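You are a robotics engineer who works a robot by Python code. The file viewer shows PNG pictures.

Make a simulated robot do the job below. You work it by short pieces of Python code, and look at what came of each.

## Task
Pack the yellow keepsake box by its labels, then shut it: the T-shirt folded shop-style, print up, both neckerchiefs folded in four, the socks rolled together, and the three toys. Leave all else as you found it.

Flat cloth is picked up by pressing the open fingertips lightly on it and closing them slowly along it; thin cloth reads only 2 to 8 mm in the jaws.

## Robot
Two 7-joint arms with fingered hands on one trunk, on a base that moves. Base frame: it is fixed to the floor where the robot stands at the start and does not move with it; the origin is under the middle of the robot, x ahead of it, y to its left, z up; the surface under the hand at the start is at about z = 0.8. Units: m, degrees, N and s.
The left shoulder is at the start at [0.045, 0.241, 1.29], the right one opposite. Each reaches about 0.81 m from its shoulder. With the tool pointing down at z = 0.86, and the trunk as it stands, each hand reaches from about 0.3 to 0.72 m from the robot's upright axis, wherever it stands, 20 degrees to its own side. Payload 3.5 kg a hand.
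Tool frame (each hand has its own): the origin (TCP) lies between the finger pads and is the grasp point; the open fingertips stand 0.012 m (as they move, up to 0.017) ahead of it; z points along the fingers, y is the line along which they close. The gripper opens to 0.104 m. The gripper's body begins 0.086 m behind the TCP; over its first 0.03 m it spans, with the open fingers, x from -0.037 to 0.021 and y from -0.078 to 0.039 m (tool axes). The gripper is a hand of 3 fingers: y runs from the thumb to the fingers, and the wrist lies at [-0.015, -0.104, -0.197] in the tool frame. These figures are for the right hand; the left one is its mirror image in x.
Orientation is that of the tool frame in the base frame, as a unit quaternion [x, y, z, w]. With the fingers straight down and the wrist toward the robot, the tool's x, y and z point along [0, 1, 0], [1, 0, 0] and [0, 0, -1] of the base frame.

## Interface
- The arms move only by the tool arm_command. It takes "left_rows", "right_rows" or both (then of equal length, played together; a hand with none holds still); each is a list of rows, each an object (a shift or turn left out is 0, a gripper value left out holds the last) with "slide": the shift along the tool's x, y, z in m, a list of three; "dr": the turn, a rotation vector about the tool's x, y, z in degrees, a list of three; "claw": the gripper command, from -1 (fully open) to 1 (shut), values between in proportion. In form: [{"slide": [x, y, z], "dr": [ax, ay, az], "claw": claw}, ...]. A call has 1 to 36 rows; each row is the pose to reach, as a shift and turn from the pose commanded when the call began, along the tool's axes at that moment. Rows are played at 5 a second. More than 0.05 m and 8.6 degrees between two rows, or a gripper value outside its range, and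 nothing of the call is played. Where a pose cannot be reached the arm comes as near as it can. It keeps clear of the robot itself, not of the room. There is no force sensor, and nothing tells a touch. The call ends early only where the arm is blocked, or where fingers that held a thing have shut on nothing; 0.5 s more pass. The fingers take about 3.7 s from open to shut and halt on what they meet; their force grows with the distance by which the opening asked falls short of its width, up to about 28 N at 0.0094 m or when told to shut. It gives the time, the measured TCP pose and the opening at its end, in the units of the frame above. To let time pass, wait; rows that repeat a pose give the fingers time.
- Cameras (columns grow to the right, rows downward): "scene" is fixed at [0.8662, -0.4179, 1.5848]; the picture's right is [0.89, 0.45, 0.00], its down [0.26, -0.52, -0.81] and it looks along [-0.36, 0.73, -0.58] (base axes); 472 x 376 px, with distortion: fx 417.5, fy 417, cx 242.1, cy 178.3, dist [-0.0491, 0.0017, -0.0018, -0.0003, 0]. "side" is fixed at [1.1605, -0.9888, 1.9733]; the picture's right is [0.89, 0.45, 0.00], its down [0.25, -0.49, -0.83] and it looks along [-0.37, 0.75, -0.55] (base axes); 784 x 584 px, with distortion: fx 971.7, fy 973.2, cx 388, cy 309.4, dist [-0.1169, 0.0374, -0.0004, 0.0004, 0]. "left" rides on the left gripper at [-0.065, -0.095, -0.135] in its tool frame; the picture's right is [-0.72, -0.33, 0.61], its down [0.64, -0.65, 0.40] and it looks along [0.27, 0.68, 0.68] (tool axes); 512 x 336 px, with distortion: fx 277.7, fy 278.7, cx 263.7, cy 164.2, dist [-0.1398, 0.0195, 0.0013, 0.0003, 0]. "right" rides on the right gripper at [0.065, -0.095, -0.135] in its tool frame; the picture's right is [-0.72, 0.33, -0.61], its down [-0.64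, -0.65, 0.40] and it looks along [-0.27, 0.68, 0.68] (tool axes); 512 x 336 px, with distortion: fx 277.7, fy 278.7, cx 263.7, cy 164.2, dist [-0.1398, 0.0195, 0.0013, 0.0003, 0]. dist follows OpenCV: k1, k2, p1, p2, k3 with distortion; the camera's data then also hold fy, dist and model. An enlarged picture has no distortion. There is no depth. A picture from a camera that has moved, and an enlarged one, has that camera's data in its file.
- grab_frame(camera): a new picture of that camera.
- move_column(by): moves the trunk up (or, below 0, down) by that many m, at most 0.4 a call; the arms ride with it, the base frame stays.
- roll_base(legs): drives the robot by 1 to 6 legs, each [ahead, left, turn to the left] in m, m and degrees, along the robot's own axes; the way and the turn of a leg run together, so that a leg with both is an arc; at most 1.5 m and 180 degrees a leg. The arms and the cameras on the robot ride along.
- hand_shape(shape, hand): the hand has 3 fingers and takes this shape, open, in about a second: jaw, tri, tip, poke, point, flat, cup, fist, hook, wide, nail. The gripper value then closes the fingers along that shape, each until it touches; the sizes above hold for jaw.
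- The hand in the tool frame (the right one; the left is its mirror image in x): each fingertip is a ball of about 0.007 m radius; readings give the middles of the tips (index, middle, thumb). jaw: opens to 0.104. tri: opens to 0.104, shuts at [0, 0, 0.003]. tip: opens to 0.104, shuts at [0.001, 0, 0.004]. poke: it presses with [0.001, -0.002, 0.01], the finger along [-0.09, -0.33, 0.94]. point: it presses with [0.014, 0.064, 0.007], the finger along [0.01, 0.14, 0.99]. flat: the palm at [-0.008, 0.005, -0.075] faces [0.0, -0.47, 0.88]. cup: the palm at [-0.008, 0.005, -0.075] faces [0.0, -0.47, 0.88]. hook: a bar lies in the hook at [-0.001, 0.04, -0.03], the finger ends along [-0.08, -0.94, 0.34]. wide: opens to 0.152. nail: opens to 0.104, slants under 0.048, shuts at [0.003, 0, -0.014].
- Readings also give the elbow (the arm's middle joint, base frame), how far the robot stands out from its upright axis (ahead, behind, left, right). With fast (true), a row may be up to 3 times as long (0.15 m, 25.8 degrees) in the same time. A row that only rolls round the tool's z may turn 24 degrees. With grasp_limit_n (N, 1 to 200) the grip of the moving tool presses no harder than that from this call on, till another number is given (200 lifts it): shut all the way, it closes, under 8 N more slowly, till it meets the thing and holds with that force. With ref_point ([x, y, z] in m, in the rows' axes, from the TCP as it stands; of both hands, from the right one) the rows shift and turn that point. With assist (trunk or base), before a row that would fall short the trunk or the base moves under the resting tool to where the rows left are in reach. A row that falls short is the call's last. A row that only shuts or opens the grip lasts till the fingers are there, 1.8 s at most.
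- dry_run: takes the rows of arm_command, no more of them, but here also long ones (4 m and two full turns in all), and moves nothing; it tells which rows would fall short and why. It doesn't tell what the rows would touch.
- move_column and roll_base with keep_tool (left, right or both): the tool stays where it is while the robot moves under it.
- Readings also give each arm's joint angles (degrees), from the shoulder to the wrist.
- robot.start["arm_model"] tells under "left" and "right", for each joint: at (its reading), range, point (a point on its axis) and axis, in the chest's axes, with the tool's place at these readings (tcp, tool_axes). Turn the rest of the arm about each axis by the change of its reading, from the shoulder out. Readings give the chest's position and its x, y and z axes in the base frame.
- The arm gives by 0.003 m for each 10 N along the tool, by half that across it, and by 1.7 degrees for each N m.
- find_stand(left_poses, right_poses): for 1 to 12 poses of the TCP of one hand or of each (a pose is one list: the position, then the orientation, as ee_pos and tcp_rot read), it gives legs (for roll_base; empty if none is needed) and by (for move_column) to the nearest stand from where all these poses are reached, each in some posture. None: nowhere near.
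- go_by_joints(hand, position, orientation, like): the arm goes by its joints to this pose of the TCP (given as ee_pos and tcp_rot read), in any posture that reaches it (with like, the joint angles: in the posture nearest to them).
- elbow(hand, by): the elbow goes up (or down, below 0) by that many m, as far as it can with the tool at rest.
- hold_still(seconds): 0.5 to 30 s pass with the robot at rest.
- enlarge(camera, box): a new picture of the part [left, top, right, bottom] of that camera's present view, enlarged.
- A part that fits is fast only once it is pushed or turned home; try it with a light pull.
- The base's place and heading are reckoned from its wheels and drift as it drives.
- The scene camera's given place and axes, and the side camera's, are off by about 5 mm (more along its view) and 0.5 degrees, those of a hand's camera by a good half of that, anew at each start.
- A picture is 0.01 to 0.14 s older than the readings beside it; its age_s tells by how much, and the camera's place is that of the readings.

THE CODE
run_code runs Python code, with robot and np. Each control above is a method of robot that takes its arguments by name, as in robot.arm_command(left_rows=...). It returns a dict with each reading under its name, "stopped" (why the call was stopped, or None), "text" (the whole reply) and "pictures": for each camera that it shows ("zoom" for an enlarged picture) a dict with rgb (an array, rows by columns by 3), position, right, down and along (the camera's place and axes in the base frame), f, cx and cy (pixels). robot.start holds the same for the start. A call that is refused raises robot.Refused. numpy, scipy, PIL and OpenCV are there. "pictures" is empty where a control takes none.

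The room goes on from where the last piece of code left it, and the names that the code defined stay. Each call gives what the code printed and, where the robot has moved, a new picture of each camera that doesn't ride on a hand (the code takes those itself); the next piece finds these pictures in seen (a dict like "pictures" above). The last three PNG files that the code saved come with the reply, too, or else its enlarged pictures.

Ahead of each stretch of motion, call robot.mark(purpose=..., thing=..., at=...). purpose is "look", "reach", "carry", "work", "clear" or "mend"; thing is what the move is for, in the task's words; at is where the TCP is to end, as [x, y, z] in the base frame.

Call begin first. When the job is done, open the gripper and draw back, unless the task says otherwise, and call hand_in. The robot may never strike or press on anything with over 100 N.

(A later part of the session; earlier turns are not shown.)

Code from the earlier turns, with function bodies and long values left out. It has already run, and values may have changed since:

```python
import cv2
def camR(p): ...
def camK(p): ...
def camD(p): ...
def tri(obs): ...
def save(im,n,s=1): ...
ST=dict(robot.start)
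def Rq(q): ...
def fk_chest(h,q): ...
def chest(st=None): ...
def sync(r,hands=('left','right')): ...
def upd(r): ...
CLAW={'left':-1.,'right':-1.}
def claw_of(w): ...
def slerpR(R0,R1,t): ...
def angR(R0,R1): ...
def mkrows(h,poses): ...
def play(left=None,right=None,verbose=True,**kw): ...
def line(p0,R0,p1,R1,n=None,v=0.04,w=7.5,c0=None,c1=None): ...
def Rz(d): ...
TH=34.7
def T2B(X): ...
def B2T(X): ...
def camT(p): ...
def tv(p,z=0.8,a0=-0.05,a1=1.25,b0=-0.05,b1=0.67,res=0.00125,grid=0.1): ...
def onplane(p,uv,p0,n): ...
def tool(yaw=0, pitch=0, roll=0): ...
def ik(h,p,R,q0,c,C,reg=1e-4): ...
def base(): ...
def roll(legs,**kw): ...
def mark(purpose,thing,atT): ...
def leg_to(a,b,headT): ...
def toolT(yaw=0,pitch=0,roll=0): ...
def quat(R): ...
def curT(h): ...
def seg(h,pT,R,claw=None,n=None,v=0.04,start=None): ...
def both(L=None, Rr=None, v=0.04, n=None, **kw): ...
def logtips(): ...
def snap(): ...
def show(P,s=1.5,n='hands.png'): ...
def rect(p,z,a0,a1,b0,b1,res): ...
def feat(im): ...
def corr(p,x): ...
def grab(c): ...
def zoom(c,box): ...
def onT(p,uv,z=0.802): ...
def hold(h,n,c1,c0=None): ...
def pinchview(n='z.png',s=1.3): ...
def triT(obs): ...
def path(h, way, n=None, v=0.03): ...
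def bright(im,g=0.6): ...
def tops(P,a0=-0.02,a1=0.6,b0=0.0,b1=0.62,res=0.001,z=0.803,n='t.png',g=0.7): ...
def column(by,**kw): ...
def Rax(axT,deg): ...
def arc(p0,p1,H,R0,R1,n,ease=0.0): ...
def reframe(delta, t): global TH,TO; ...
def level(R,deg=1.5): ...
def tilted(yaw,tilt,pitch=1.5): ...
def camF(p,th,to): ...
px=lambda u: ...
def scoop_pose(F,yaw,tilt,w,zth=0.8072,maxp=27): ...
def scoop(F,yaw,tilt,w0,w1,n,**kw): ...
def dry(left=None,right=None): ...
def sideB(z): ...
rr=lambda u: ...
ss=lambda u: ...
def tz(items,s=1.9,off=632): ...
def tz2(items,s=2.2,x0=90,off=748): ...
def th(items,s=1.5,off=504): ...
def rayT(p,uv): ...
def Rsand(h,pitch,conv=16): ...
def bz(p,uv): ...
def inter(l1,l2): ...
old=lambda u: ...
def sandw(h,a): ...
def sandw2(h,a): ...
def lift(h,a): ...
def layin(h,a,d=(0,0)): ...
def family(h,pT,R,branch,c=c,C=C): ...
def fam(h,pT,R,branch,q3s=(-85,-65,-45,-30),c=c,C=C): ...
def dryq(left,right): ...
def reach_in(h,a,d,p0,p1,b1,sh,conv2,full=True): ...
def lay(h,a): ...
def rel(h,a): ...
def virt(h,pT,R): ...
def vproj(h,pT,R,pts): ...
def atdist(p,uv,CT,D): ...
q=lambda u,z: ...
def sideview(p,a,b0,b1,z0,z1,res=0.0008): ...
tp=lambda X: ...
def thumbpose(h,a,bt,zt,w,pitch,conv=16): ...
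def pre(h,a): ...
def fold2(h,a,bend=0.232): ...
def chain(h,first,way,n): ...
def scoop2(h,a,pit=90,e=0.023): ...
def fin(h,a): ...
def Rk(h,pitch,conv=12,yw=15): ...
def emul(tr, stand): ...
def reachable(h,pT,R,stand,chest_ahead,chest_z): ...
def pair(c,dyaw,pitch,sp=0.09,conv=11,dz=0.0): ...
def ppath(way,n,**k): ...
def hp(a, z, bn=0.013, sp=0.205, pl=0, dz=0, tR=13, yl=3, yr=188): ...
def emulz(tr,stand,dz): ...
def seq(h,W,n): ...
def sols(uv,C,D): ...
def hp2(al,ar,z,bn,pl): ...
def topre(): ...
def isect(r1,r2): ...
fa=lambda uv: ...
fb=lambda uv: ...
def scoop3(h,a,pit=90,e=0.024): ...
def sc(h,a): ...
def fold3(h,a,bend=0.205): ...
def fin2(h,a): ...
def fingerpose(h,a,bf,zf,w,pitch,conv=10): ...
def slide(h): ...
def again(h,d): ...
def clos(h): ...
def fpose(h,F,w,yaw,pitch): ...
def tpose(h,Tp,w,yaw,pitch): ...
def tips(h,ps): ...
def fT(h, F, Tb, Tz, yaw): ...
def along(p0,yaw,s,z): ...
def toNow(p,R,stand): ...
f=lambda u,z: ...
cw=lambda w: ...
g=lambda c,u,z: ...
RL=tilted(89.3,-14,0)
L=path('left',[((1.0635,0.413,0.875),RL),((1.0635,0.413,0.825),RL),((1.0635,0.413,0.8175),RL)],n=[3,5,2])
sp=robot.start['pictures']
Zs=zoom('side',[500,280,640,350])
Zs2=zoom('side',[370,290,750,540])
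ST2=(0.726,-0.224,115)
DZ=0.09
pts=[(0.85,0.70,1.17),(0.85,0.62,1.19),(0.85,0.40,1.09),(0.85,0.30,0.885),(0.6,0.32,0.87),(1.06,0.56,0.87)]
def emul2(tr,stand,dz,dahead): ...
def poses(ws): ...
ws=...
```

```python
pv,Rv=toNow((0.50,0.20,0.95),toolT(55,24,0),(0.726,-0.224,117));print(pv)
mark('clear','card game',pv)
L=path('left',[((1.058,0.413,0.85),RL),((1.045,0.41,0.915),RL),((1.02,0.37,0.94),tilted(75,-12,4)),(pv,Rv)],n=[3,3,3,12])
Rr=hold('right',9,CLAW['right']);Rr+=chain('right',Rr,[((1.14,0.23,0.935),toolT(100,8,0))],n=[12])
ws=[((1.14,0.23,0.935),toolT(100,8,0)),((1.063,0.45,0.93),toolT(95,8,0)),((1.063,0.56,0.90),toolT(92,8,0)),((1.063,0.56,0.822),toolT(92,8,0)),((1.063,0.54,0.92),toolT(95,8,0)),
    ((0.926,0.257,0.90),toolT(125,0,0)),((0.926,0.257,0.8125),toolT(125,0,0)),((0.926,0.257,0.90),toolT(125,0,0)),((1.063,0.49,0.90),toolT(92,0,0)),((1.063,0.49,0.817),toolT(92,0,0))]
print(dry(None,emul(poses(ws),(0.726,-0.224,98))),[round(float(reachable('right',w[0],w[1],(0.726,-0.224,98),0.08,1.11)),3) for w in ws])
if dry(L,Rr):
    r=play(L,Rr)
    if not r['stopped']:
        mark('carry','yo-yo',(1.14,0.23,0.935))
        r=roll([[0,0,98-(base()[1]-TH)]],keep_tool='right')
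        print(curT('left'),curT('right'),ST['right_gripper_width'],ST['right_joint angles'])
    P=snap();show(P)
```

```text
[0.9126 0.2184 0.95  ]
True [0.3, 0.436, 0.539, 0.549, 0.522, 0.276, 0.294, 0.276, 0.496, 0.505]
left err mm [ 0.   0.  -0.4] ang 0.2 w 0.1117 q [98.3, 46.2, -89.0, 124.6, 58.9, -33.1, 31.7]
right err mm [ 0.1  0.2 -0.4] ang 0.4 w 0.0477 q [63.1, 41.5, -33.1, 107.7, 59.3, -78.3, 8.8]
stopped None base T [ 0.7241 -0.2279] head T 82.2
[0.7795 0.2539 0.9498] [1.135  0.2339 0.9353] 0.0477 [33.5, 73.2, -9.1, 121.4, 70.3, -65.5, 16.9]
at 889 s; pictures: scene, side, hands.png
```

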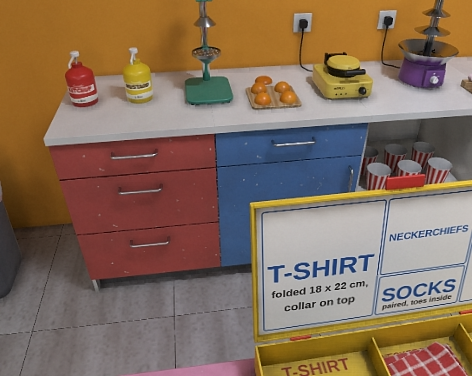

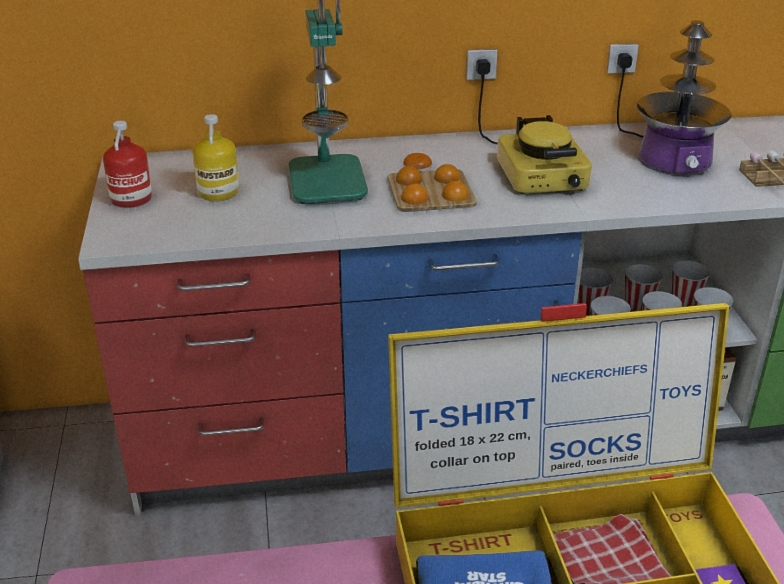

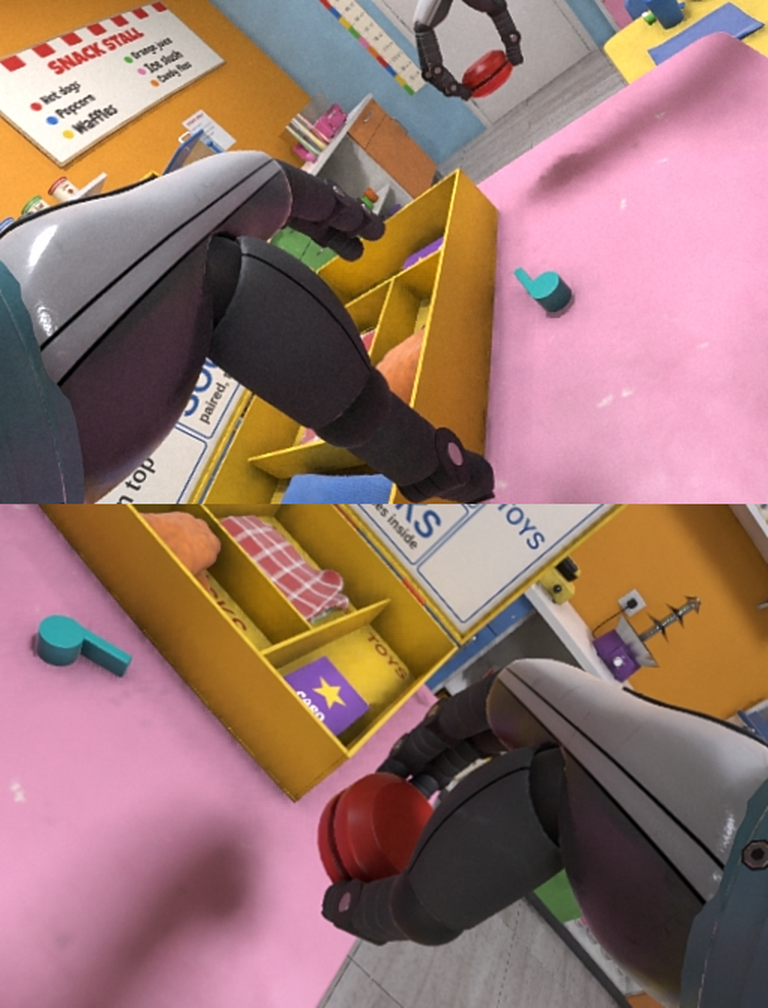

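```python
print(r['text'])
here=(0.7241,-0.2279,82.2)
for hd in (82.2,90,98):
    print(hd,[round(float(reachable('right',(1.063,bb,0.824),toolT(92,p,0),(0.7241,-0.2279,hd),0.08,1.11)),3) for bb,p in((0.56,8),(0.55,14),(0.545,18),(0.49,5))])
th([('rim corner',(459,170),(347,755)),('foot',(497,210),(297,800))])
```

```text
clock: 889.0
left_ee_pos: [1.023, -0.1593, 0.9498]
left_tcp_rot: [0.278, 0.938, 0.199, 0.057]
left_gripper_width: 0.1117
left_shape: wide
left_fingertips: [[-0.0058, 0.0627, 0.001], [0.011, 0.0635, 0.0021], [0.0001, -0.0639, -0.0014]]
left_joint angles: [98.3, 46.2, -89.0, 124.5, 58.9, -33.2, 31.7]
left_elbow: [0.721, -0.5, 1.089]
right_ee_pos: [1.3213, 0.035, 0.9353]
right_tcp_rot: [-0.398, 0.915, 0.062, -0.028]
right_gripper_width: 0.0477
right_shape: jaw
right_fingertips: [[0.0054, 0.0316, 0.0039], [-0.0103, 0.0323, 0.0045], [0.0008, -0.0318, 0.0024]]
right_joint angles: [33.5, 73.2, -9.1, 121.4, 70.3, -65.5, 16.9]
right_elbow: [1.651, -0.188, 1.031]
trunk travel left (down, up): [-0.204, 0.55]
robot x, y, heading: [1.2636, -0.5804, 118.5]
stands out: [0.57, 0.24, 0.5, 0.6]
chest position: [1.2245, -0.509, 1.1102]
chest axes: [[-0.4665, 0.8575, -0.2169], [-0.8784, -0.4778, 0.0001], [-0.1036, 0.1906, 0.9762]]
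cut short: leg 1
82.2 [0.61, 0.586, 0.573, 0.551]
90 [0.58, 0.556, 0.543, 0.521]
98 [0.553, 0.529, 0.517, 0.494]
rim corner [1.107 0.326 0.871] [0.0011 0.0011]
foot [1.109 0.327 0.799] [0. 0.]
at 889 s; pictures: none, as the robot has not moved
```

```python
ST.pop('cut short',None)
mark('carry','yo-yo',(0.99,0.33,0.935))
r=roll([[0,0,98-(base()[1]-TH)]]);print(r.get('cut short'))
print(curT('left'),curT('right'),ST['right_gripper_width'])
P=snap();show(P)
```

```text
stopped None base T [ 0.7217 -0.2246] head T 98.3
None
[0.6447 0.2503 0.9497] [0.9916 0.33   0.935 ] 0.0477
at 890 s; pictures: scene, side, hands.png
```

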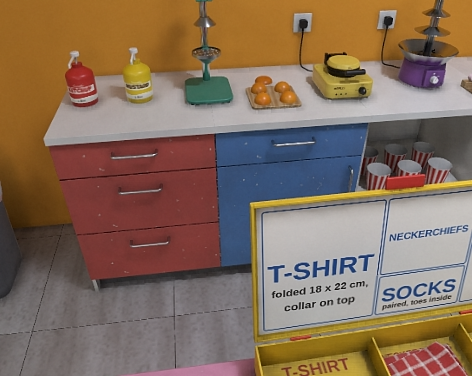

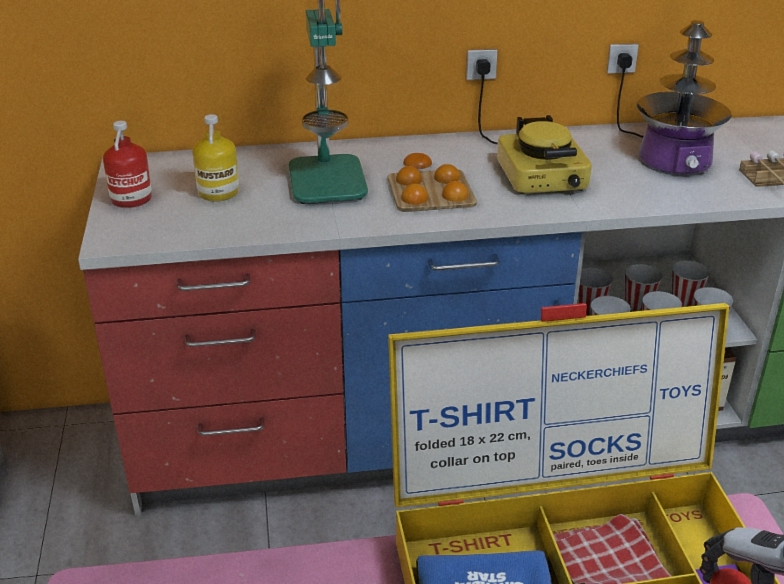

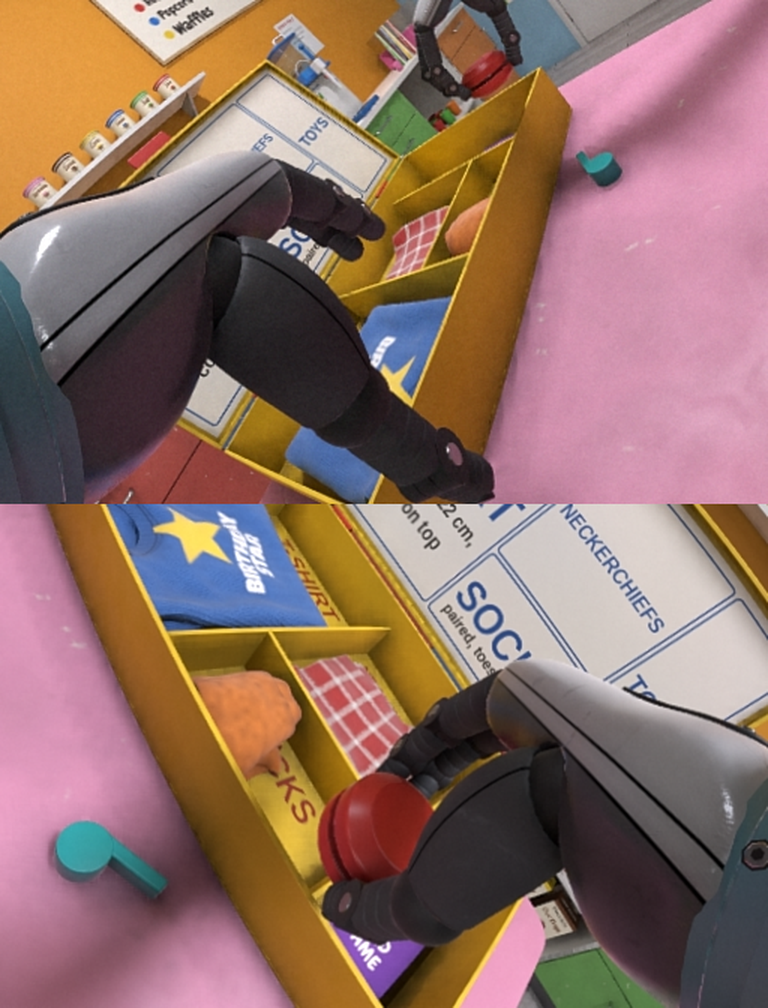

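```python
th([('whistle drum top',(599,162),(84,848)),('mouth tip',(581,155),(160,882))])
print(g('left',(540,69),0.872),g('left',(571,108),0.8))
RY=toolT(91,7,0)
mark('carry','yo-yo',(1.06,0.562,0.822))
Rr=path('right',[((1.06,0.535,0.90),RY)],n=[10])
Rn=chain('right',Rr,[((1.06,0.565,0.87),RY),((1.06,0.565,0.822),RY)],n=[2,4])
if dry(None,Rr+Rn):
    r=play(None,Rr);P=snap();show(P);tops(P,0.9,1.2,0.28,0.66,0.0007,z=0.872)
```

```text
whistle drum top [0.92  0.26  0.818] [0.0024 0.0024]
mouth tip [0.953 0.287 0.815] [0.0012 0.0012]
[1.1013 0.3293 0.872 ] [1.1079 0.3301 0.8   ]
right err mm [-0.8 -0.7  0.2] ang 0.3 w 0.0477 q [70.0, 42.3, -28.8, 66.0, 42.7, -67.7, 10.6]
at 893 s; pictures: scene, side, hands.png, t.png
```

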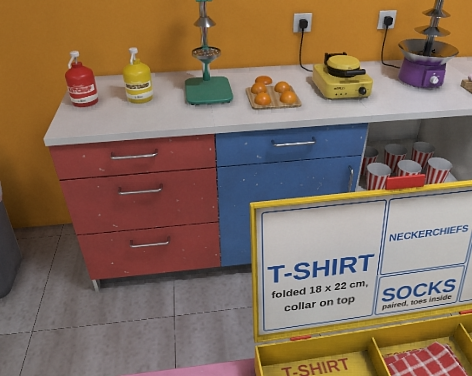

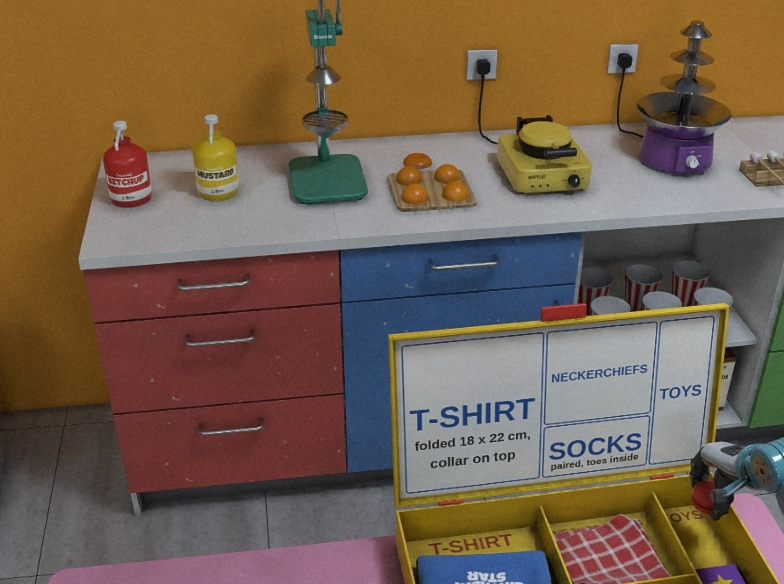

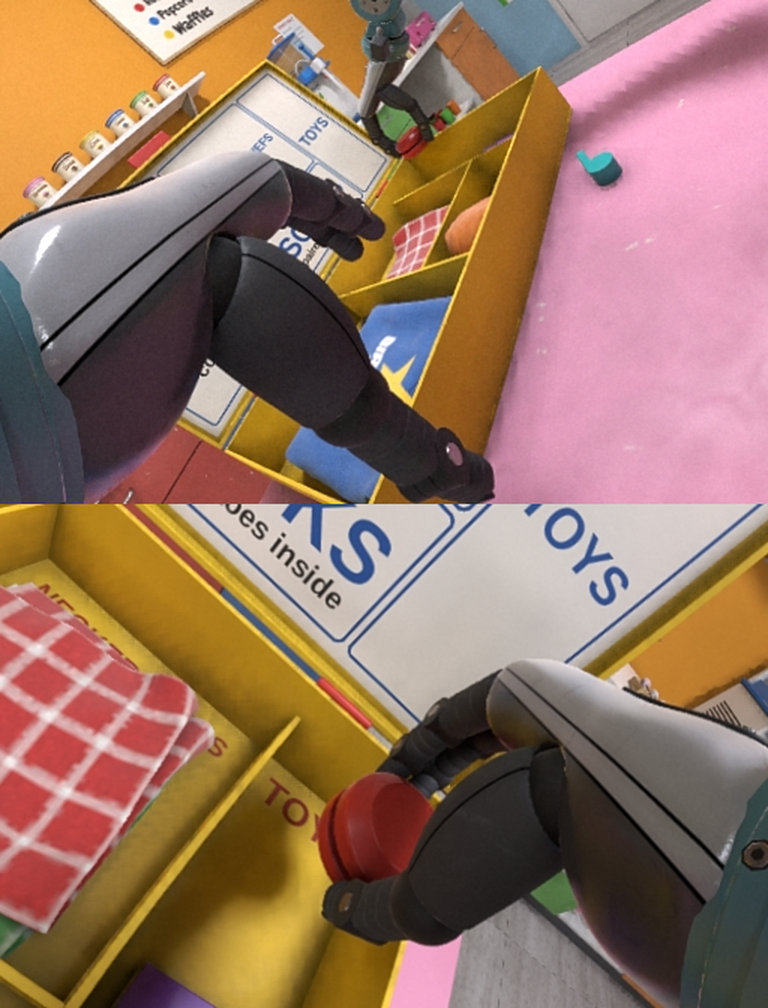

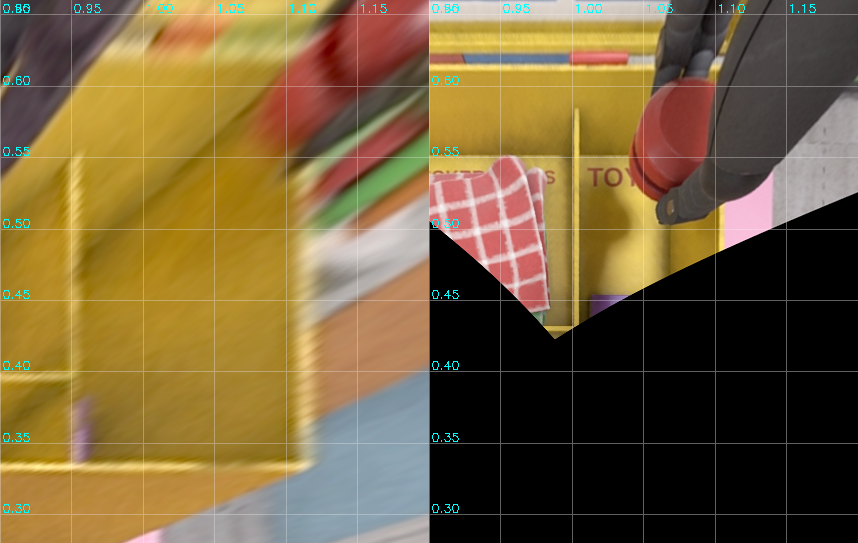

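```python
print('card far edge',g('right',(150,965),0.819),g('right',(200,1003),0.819))
RY=toolT(91,13,0)
mark('carry','yo-yo',(1.066,0.557,0.824))
Rr=path('right',[((1.066,0.555,0.875),RY),((1.066,0.557,0.832),RY),((1.066,0.557,0.8235),RY)],n=[3,4,2])
if dry(None,Rr):
    r=play(None,Rr)
    if not r['stopped']:
        mark('clear','yo-yo',(1.062,0.545,0.90))
        o=hold('right',3,claw_of(0.063),c0=claw_of(0.045))
        o+=chain('right',o,[((1.066,0.555,0.85),RY),((1.06,0.53,0.905),toolT(94,10,0))],n=[3,3])
        r=play(None,o)
    P=snap();show(P)
```

```text
card far edge [1.0217 0.4647 0.819 ] [1.0488 0.4626 0.819 ]
right err mm [-0.4 -0.6  0.1] ang 0.2 w 0.0481 q [62.3, 39.2, -27.6, 58.6, 40.5, -49.2, 7.8]
right err mm [-0.3 -0.1  0.7] ang 0.3 w 0.0625 q [66.3, 44.5, -26.1, 70.7, 44.9, -65.2, 8.7]
at 898 s; pictures: scene, side, hands.png
```

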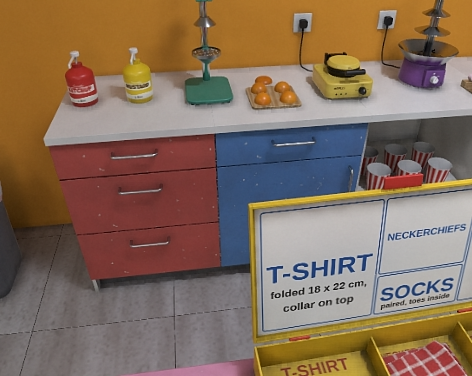

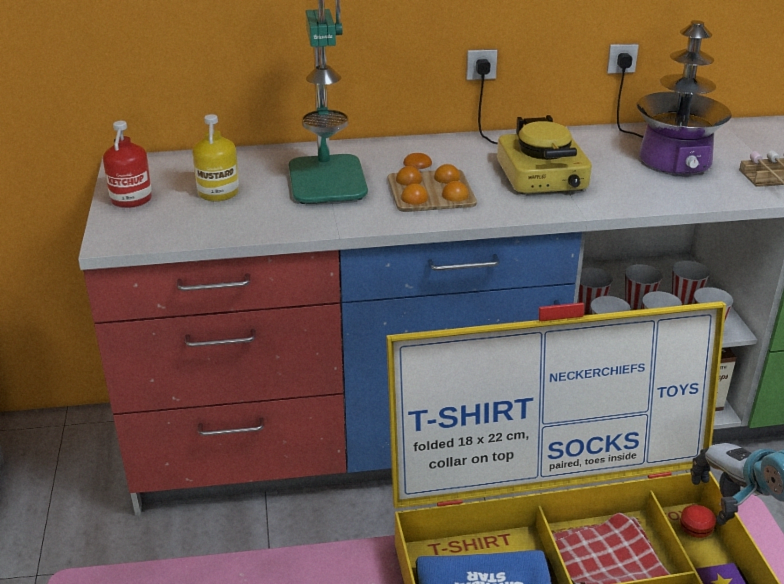

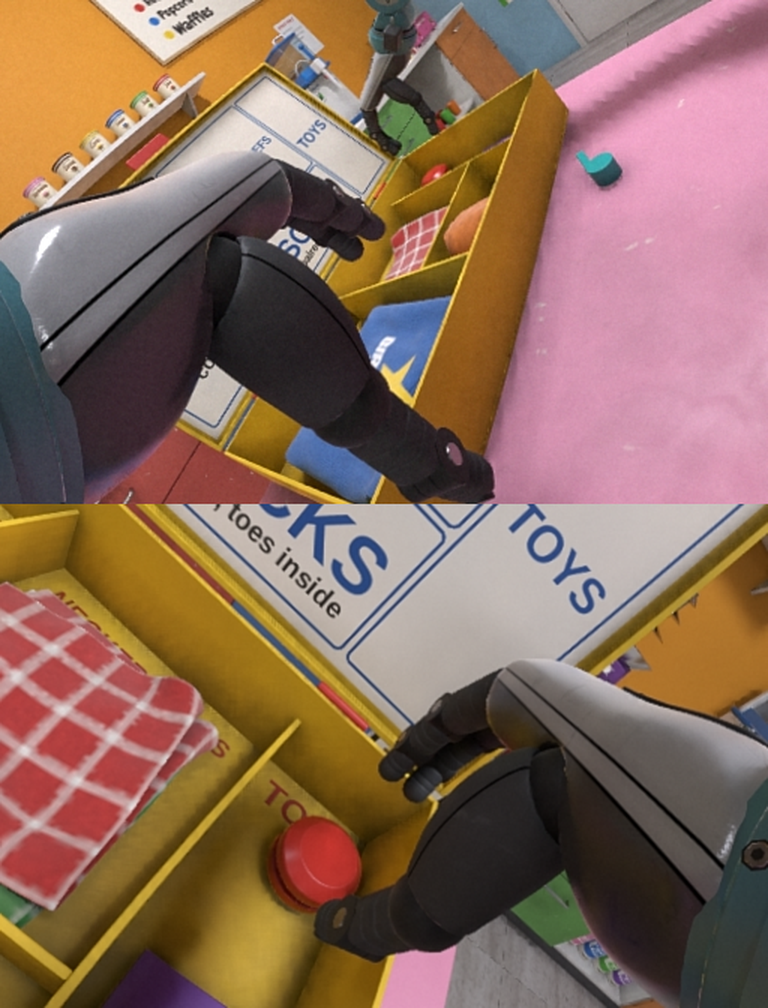

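```python
print('yoyo',g('right',(320,852),0.832),'card far edge',g('right',(146,951),0.819),g('right',(222,1003),0.819))
print('divider',g('right',(297,720),0.85),g('right',(70,985),0.85),'back-right corner',g('right',(438,800),0.872),'right rim',g('right',(380,985),0.872))
RW=toolT(124,3,0)
mark('reach','whistle',(0.921,0.26,0.8125))
Rr=path('right',[((0.97,0.33,0.915),toolT(115,5,0),claw_of(0.048)),((0.924,0.256,0.875),RW,claw_of(0.045))],n=[7,4])
Rn=chain('right',Rr,[((0.921,0.26,0.8125),RW)],n=[5])
if dry(None,Rr+Rn):
    r=play(None,Rr);P=snap();show(P)
```

```text
yoyo [1.0631 0.5598 0.832 ] card far edge [1.0203 0.4668 0.819 ] [1.0613 0.4676 0.819 ]
divider [1.0016 0.6118 0.85  ] [1.0045 0.4342 0.85  ] back-right corner [1.1051 0.6241 0.872 ] right rim [1.1036 0.4925 0.872 ]
right err mm [-0.3 -0.6  0.1] ang 0.2 w 0.0451 q [27.7, 70.5, -16.2, 136.5, 59.7, -66.8, 26.1]
at 901 s; pictures: scene, side, hands.png
```

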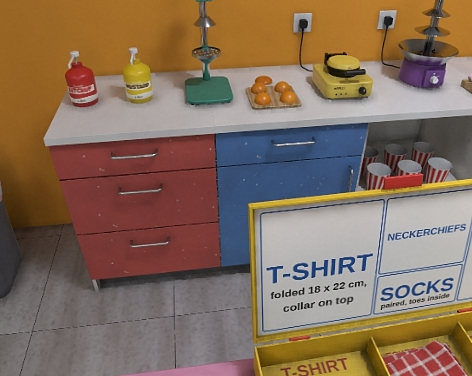

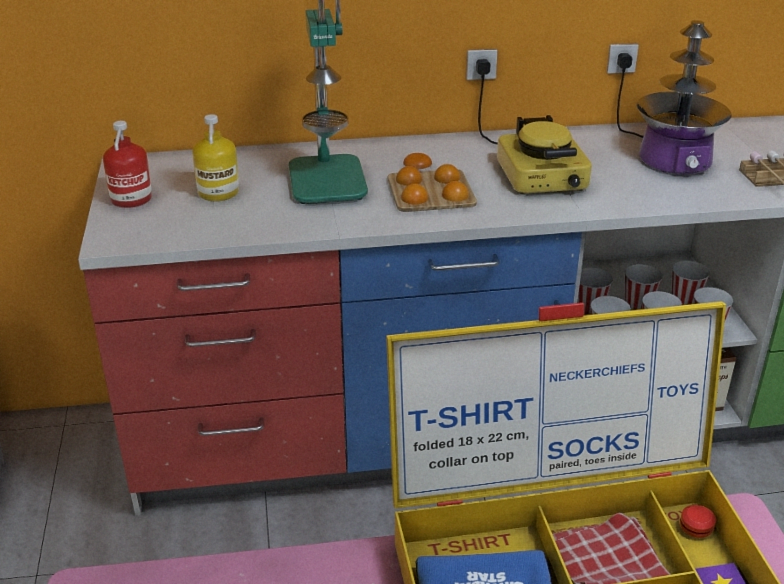

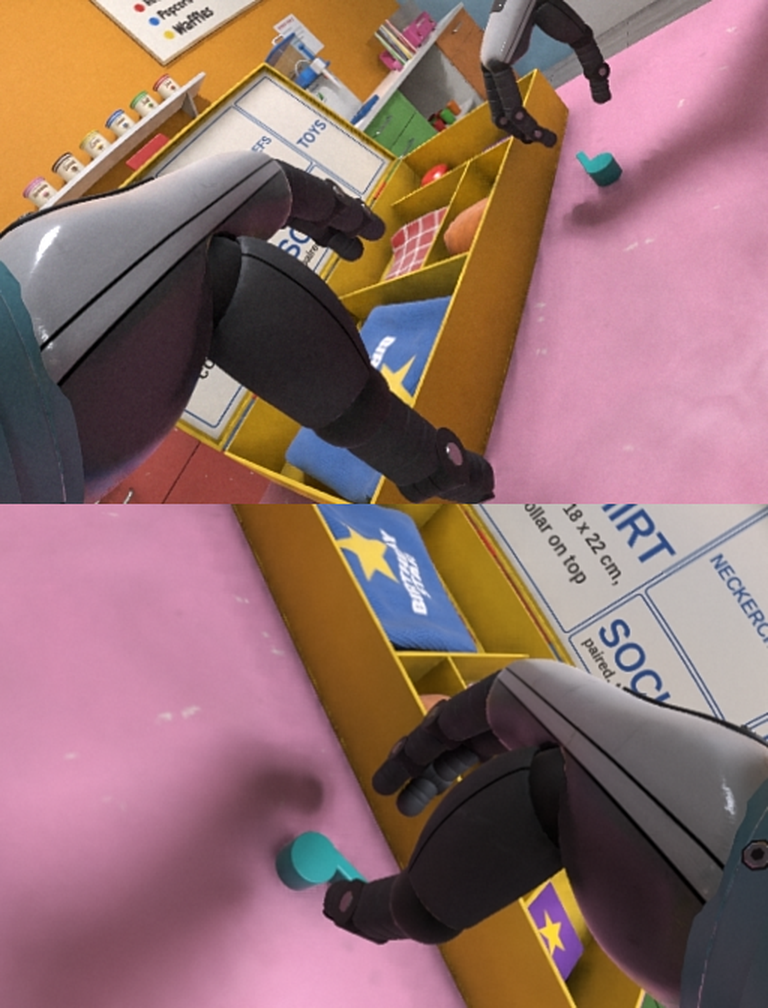

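```python
W=g('right',(313,857),0.818);print(W);th([('drum',(599,162),(313,857))])
xT=(Rz(-TH)@RW)[:,0]
pw=np.array([W[0],W[1],0.8125])+0.001*xT*np.array([1,1,0]);print(pw)
mark('reach','whistle',pw)
Rr=path('right',[(pw+[0,0,0.02],RW),(pw,RW)],n=[3,3])
if dry(None,Rr):
    r=play(None,Rr)
    if not r['stopped']:
        r=play(None,hold('right',6,claw_of(0.008)),grasp_limit_n=8);print(ST['right_fingertips'])
    P=snap();show(P)
```

```text
[0.9183 0.2568 0.818 ]
drum [0.918 0.26  0.818] [0.0026 0.0026]
[0.9175 0.2562 0.8125]
right err mm [-0.6 -0.5  1.5] ang 0.2 w 0.0451 q [21.0, 65.9, -21.0, 133.0, 48.9, -60.8, 25.0]
right err mm [-0.4 -0.4  0.5] ang 0.2 w 0.0259 q [20.9, 65.9, -21.1, 133.0, 48.8, -60.7, 25.0]
[[0.0065, 0.0172, 0.0024], [-0.0109, 0.0209, 0.0035], [0.0008, -0.0174, 0.0016]]
at 905 s; pictures: scene, side, hands.png
```

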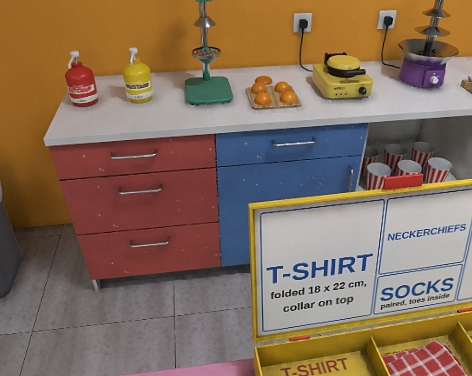

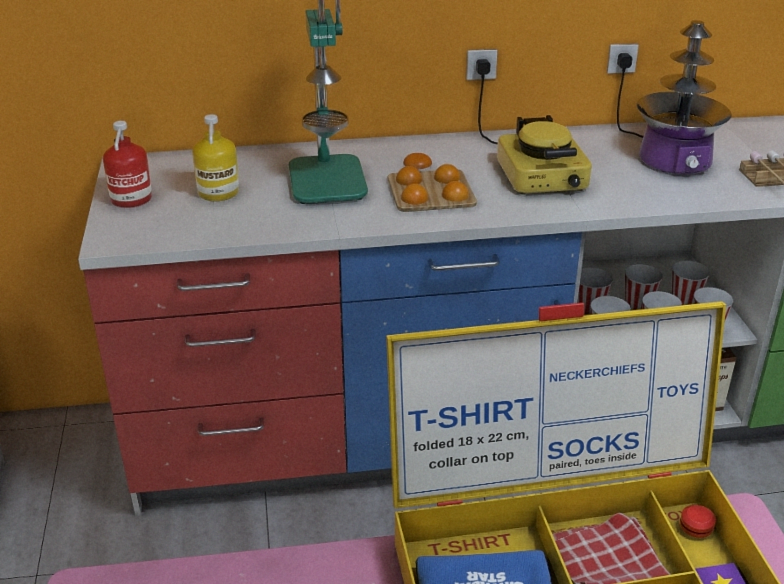

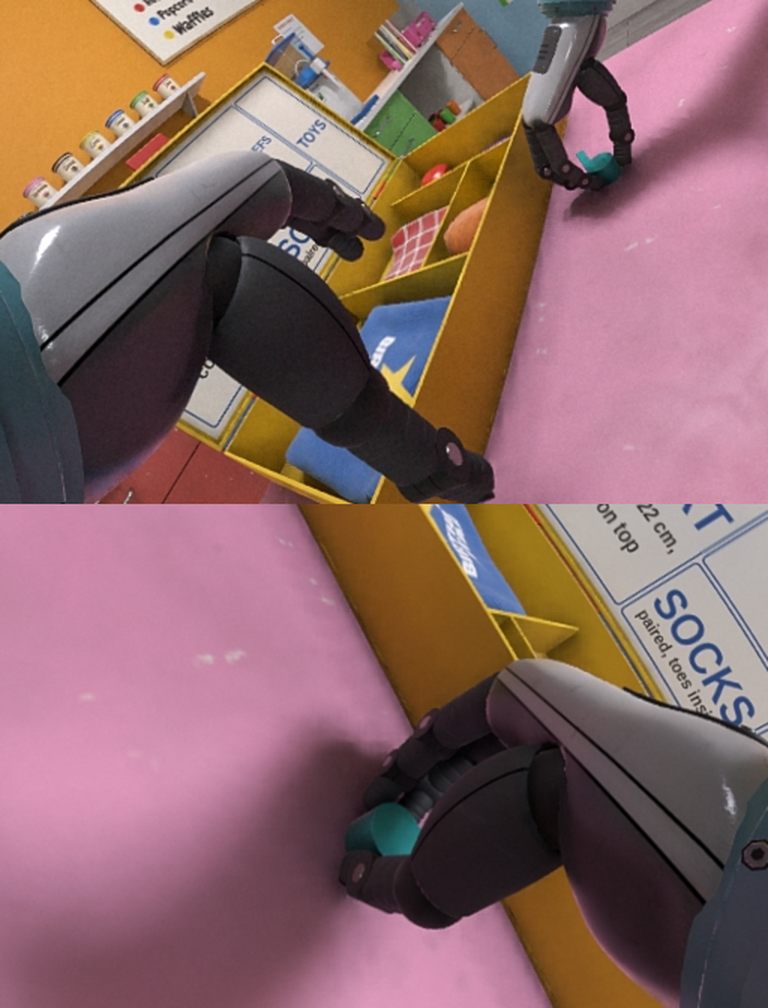

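```python
RW2=toolT(90,8,0)
mark('carry','whistle',(1.043,0.494,0.8185))
Rr=path('right',[(pw+[0,-0.002,0.02],RW),((0.93,0.262,0.895),toolT(122,4,0)),((0.96,0.32,0.91),toolT(114,6,0)),((1.04,0.48,0.90),toolT(92,8,0)),((1.043,0.494,0.87),RW2)],n=[2,4,3,7,3])
Rn=chain('right',Rr,[((1.043,0.494,0.8185),RW2)],n=[5])
if dry(None,Rr+Rn):
    r=play(None,Rr);P=snap();show(P)
```

```text
right err mm [-0.6 -0.5 -0.6] ang 0.1 w 0.0255 q [57.4, 47.3, -26.7, 83.3, 39.7, -67.6, 22.0]
at 909 s; pictures: scene, side, hands.png
```

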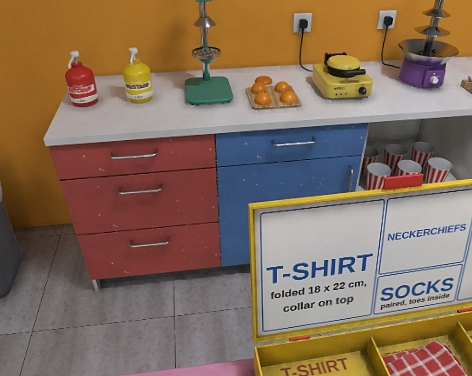

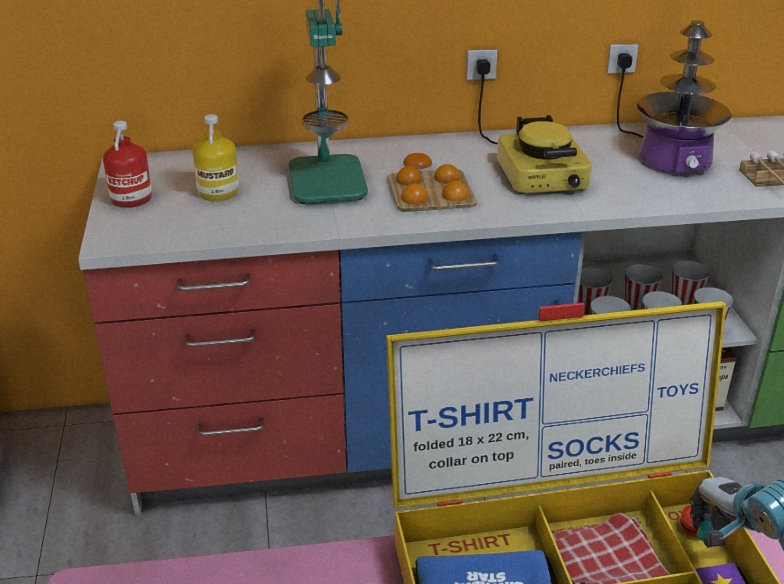

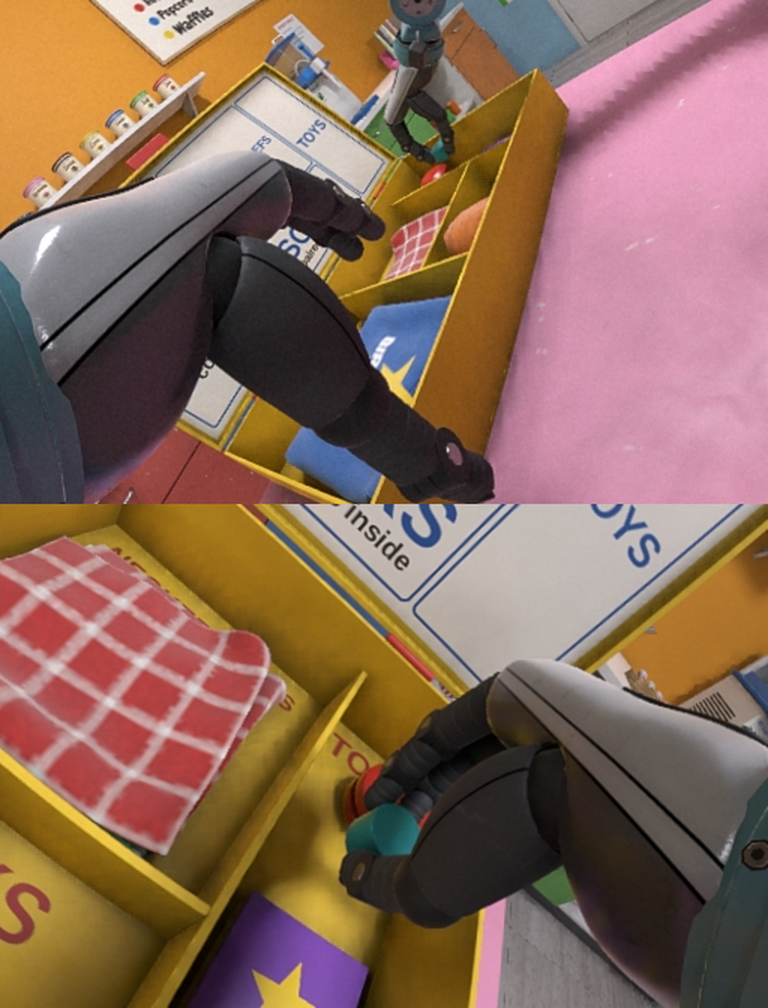

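```python
mark('carry','whistle',(1.042,0.495,0.82))
Rr=path('right',[((1.042,0.495,0.83),RW2),((1.042,0.495,0.8203),RW2)],n=[3,3])
if dry(None,Rr):
    r=play(None,Rr)
    if not r['stopped']:
        mark('clear','whistle',(1.0,0.45,0.96))
        o=hold('right',3,claw_of(0.035),c0=claw_of(0.022))
        o+=chain('right',o,[((1.042,0.494,0.85),RW2),((1.042,0.485,0.90),RW2),((1.03,0.42,0.97),toolT(95,12,0),claw_of(0.045))],n=[4,2,4])
        if dry(None,o): r=play(None,o)
    P=snap();show(P)
```

```text
right err mm [-0.6 -0.3  0.5] ang 0.1 w 0.0255 q [52.9, 45.6, -27.2, 80.2, 37.3, -61.1, 22.2]
right err mm [-0.3 -0.9 -0.1] ang 0.2 w 0.0429 q [54.4, 59.9, -19.0, 107.9, 49.9, -78.4, 28.2]
at 914 s; pictures: scene, side, hands.png
```

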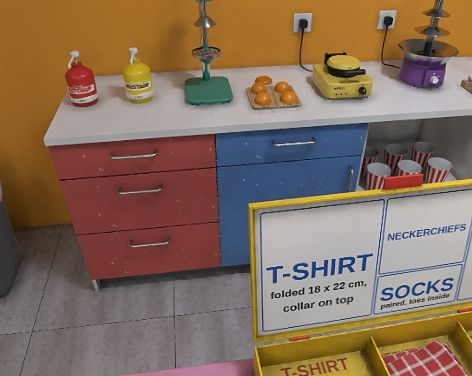

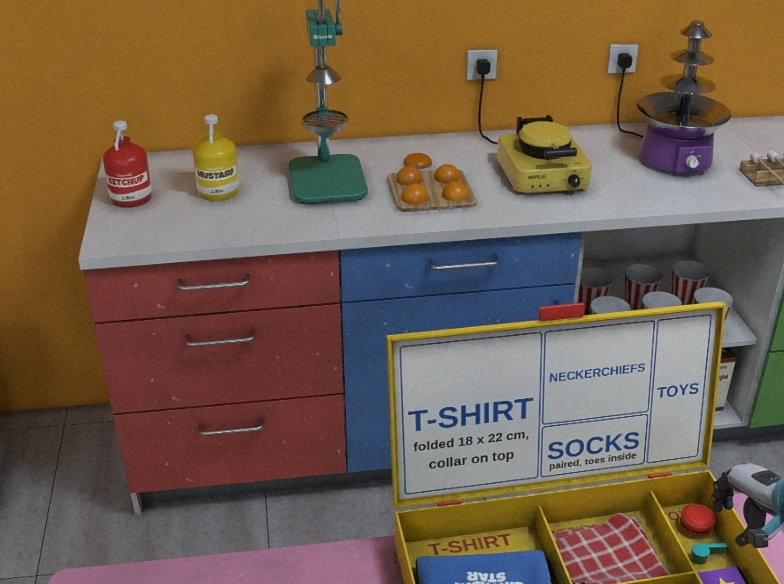

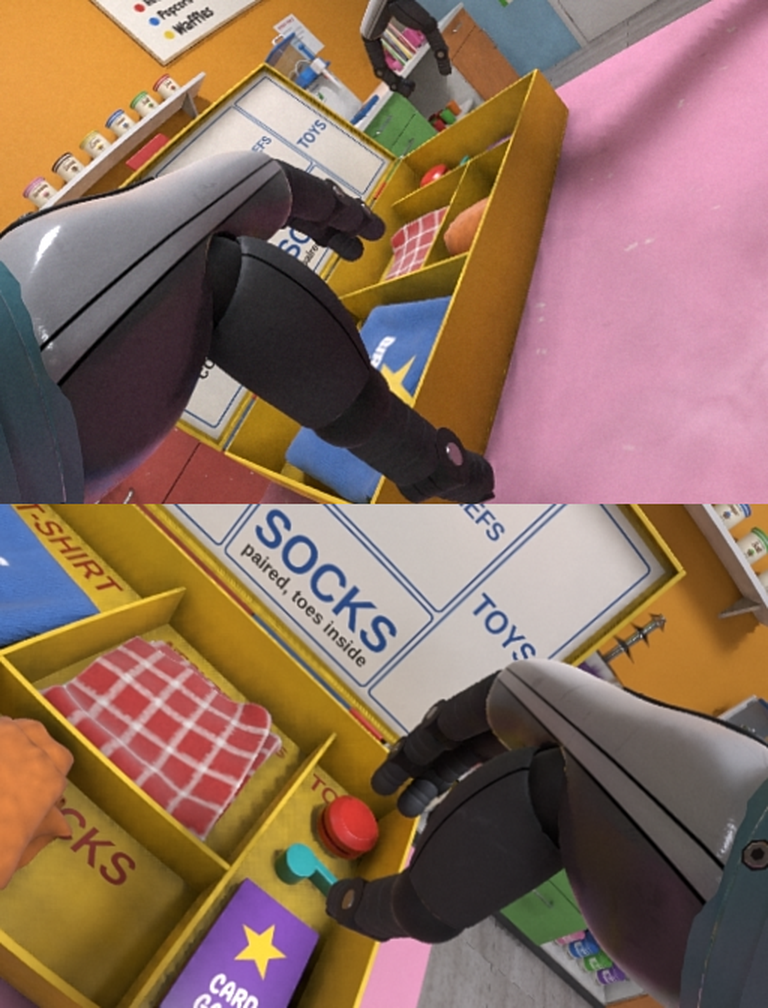

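```python
Za=zoom('left',[60,20,300,180]);Zb=zoom('right',[200,0,480,185]);Zc=zoom('right',[0,0,280,336])
save(np.vstack([Za['rgb'],Zb['rgb']]),'z1.png',2);save(Zc['rgb'],'z2.png',2);print(Za['rgb'].shape,Zb['rgb'].shape)
```

```text
(333, 512, 3) (333, 512, 3)
at 914 s; pictures: z1.png, z2.png
```

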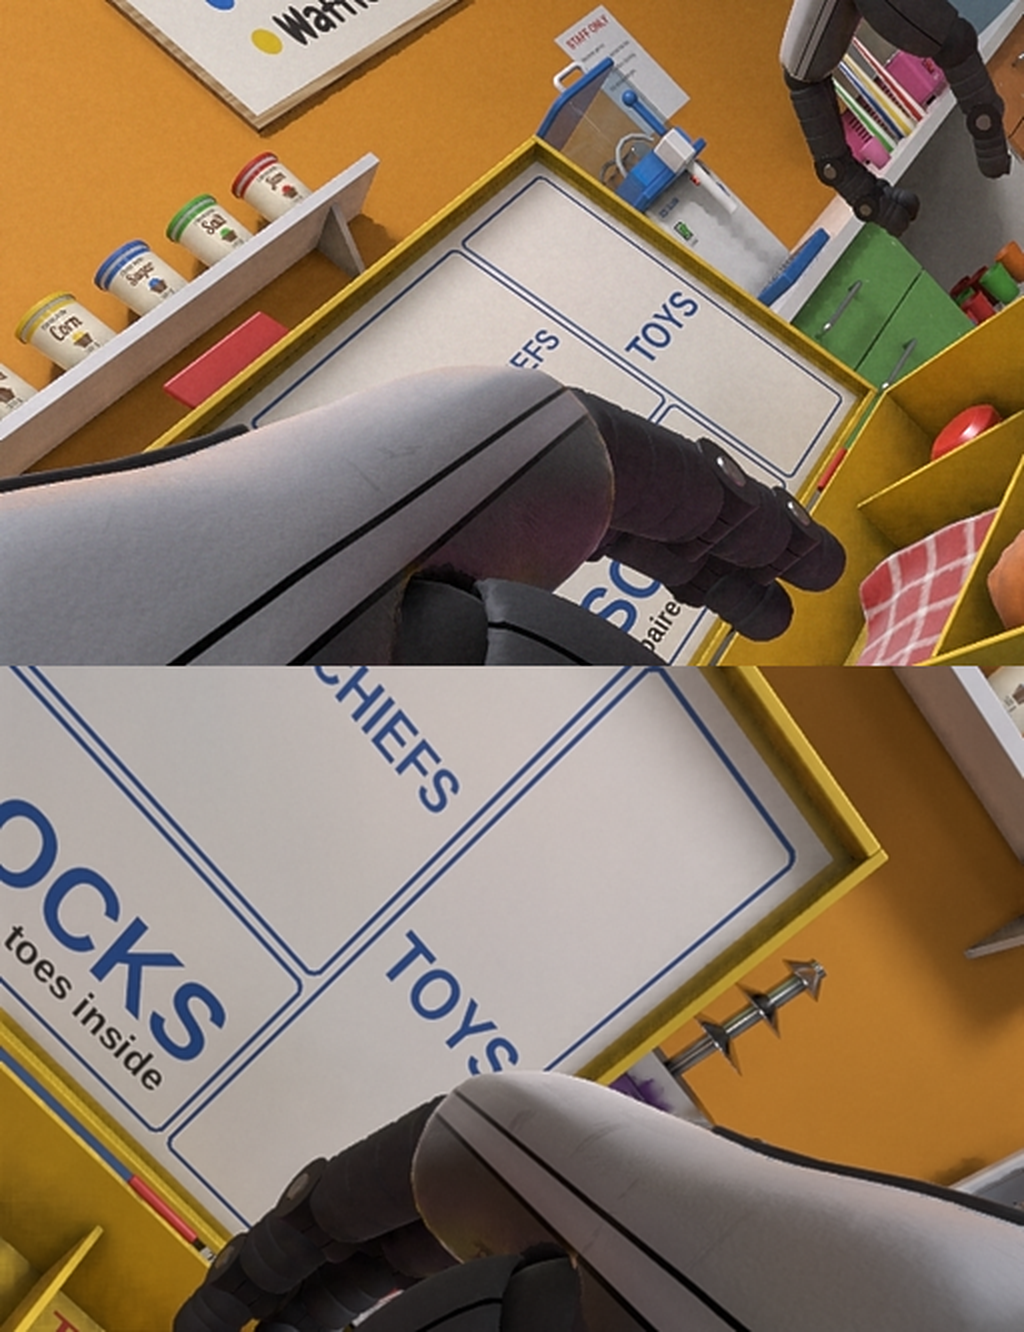

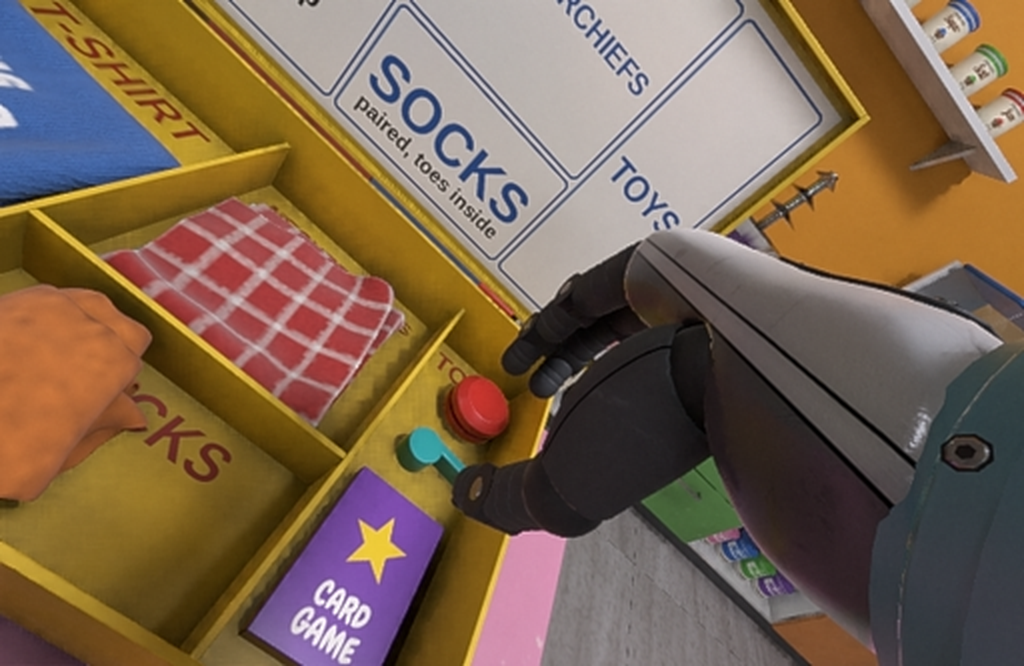

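```python
def tz(n_,u,v):
    X,e=triT([(Za,np.array(u)/2),(Zb,(np.array(v)-[0,666])/2)]);print(n_,X.round(4),e);return X
c1=tz('lid top right (inner lip, outer corner)',(536,138),(888,857))
tz('label corner',(541,177),(795,860));hb=tz('hinge piece right end',(843,451),(193,1241));tz('hinge piece left end',(820,487),(134,1181));tz('divider end',(858,506),(100,1227))
def ray(p,uv):
    A=np.ravel(onT(p,uv,0.0));C=B2T(p['position']);d=A-C
    if d@(Rz(-TH)@p['along'])<0:d=-d
    return C,d/np.linalg.norm(d)
def ona(p,uv,a):
    C,d=ray(p,uv);return (C+d*(a-C[0])/d[0]).round(4)
for u,a in (((165,387),0.812),((192,410),0.812),((261,311),0.872),((288,330),0.872)): print(u,ona(Za,np.array(u)/2,a))
```

```text
lid top right (inner lip, outer corner) [1.1057 0.6923 1.1602] [0.0029 0.0029]
label corner [1.0862 0.696  1.1396] [0.0017 0.0017]
hinge piece right end [1.0369 0.6268 0.8723] [0.0016 0.0016]
hinge piece left end [0.9979 0.6258 0.8732] [0.0012 0.0012]
divider end [1.0023 0.6185 0.846 ] [0.0008 0.0008]
Traceback (most recent call last):
  File "code345", line 6, in ray
    A=np.ravel(onT(p,uv,0.0));C=B2T(p['position']);d=A-C
               ~~~^^^^^^^^^^
  File "code15", line 8, in onT
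    def onT(p,uv,z=0.802): return B2T(onz(p,uv,z))
                                      ~~~^^^^^^^^
  File "code2", line 24, in onz
    d=ray(p,uv); t=(z-p['position'][2])/d[:,2]
  File "code345", line 6, in ray
    A=np.ravel(onT(p,uv,0.0));C=B2T(p['position']);d=A-C
               ~~~^^^^^^^^^^
RecursionError: maximum recursion depth exceeded
at 914 s; pictures: none, as the robot has not moved
```

```python
def ray(p,uv):
    u=cv2.undistortPointsIter(np.array(uv,float).reshape(-1,1,2),camK(p),camD(p),None,None,(cv2.TERM_CRITERIA_COUNT|cv2.TERM_CRITERIA_EPS,50,1e-9)).reshape(-1,2)
    d=np.c_[u,np.ones(len(u))]@camR(p)
    return d/np.linalg.norm(d,axis=1,keepdims=True)
def ona(p,uv,a):
    C=B2T(p['position']);d=Rz(-TH)@ray(p,[uv])[0];return (C+d*(a-C[0])/d[0]).round(4)
def onb(p,uv,b):
    C=B2T(p['position']);d=Rz(-TH)@ray(p,[uv])[0];return (C+d*(b-C[1])/d[1]).round(4)
for u,b in (((165,387),0.704),((192,410),0.698),((261,311),0.704),((288,330),0.698)): print(u,onb(Za,np.array(u)/2,b))
# side camera: lid proportions (its frame is offset from the present table frame, so use differences)
Zs=zoom('side',[380,280,740,530]);save(Zs['rgb'],'z1.png',1.5);print(Zs['rgb'].shape)
```

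```text
(165, 387) [0.8078 0.704  1.1803]
(192, 410) [0.8043 0.698  1.1628]
(261, 311) [0.8771 0.704  1.1806]
(288, 330) [0.8753 0.698  1.1634]
(585, 784, 3)
at 914 s; pictures: z1.png
```

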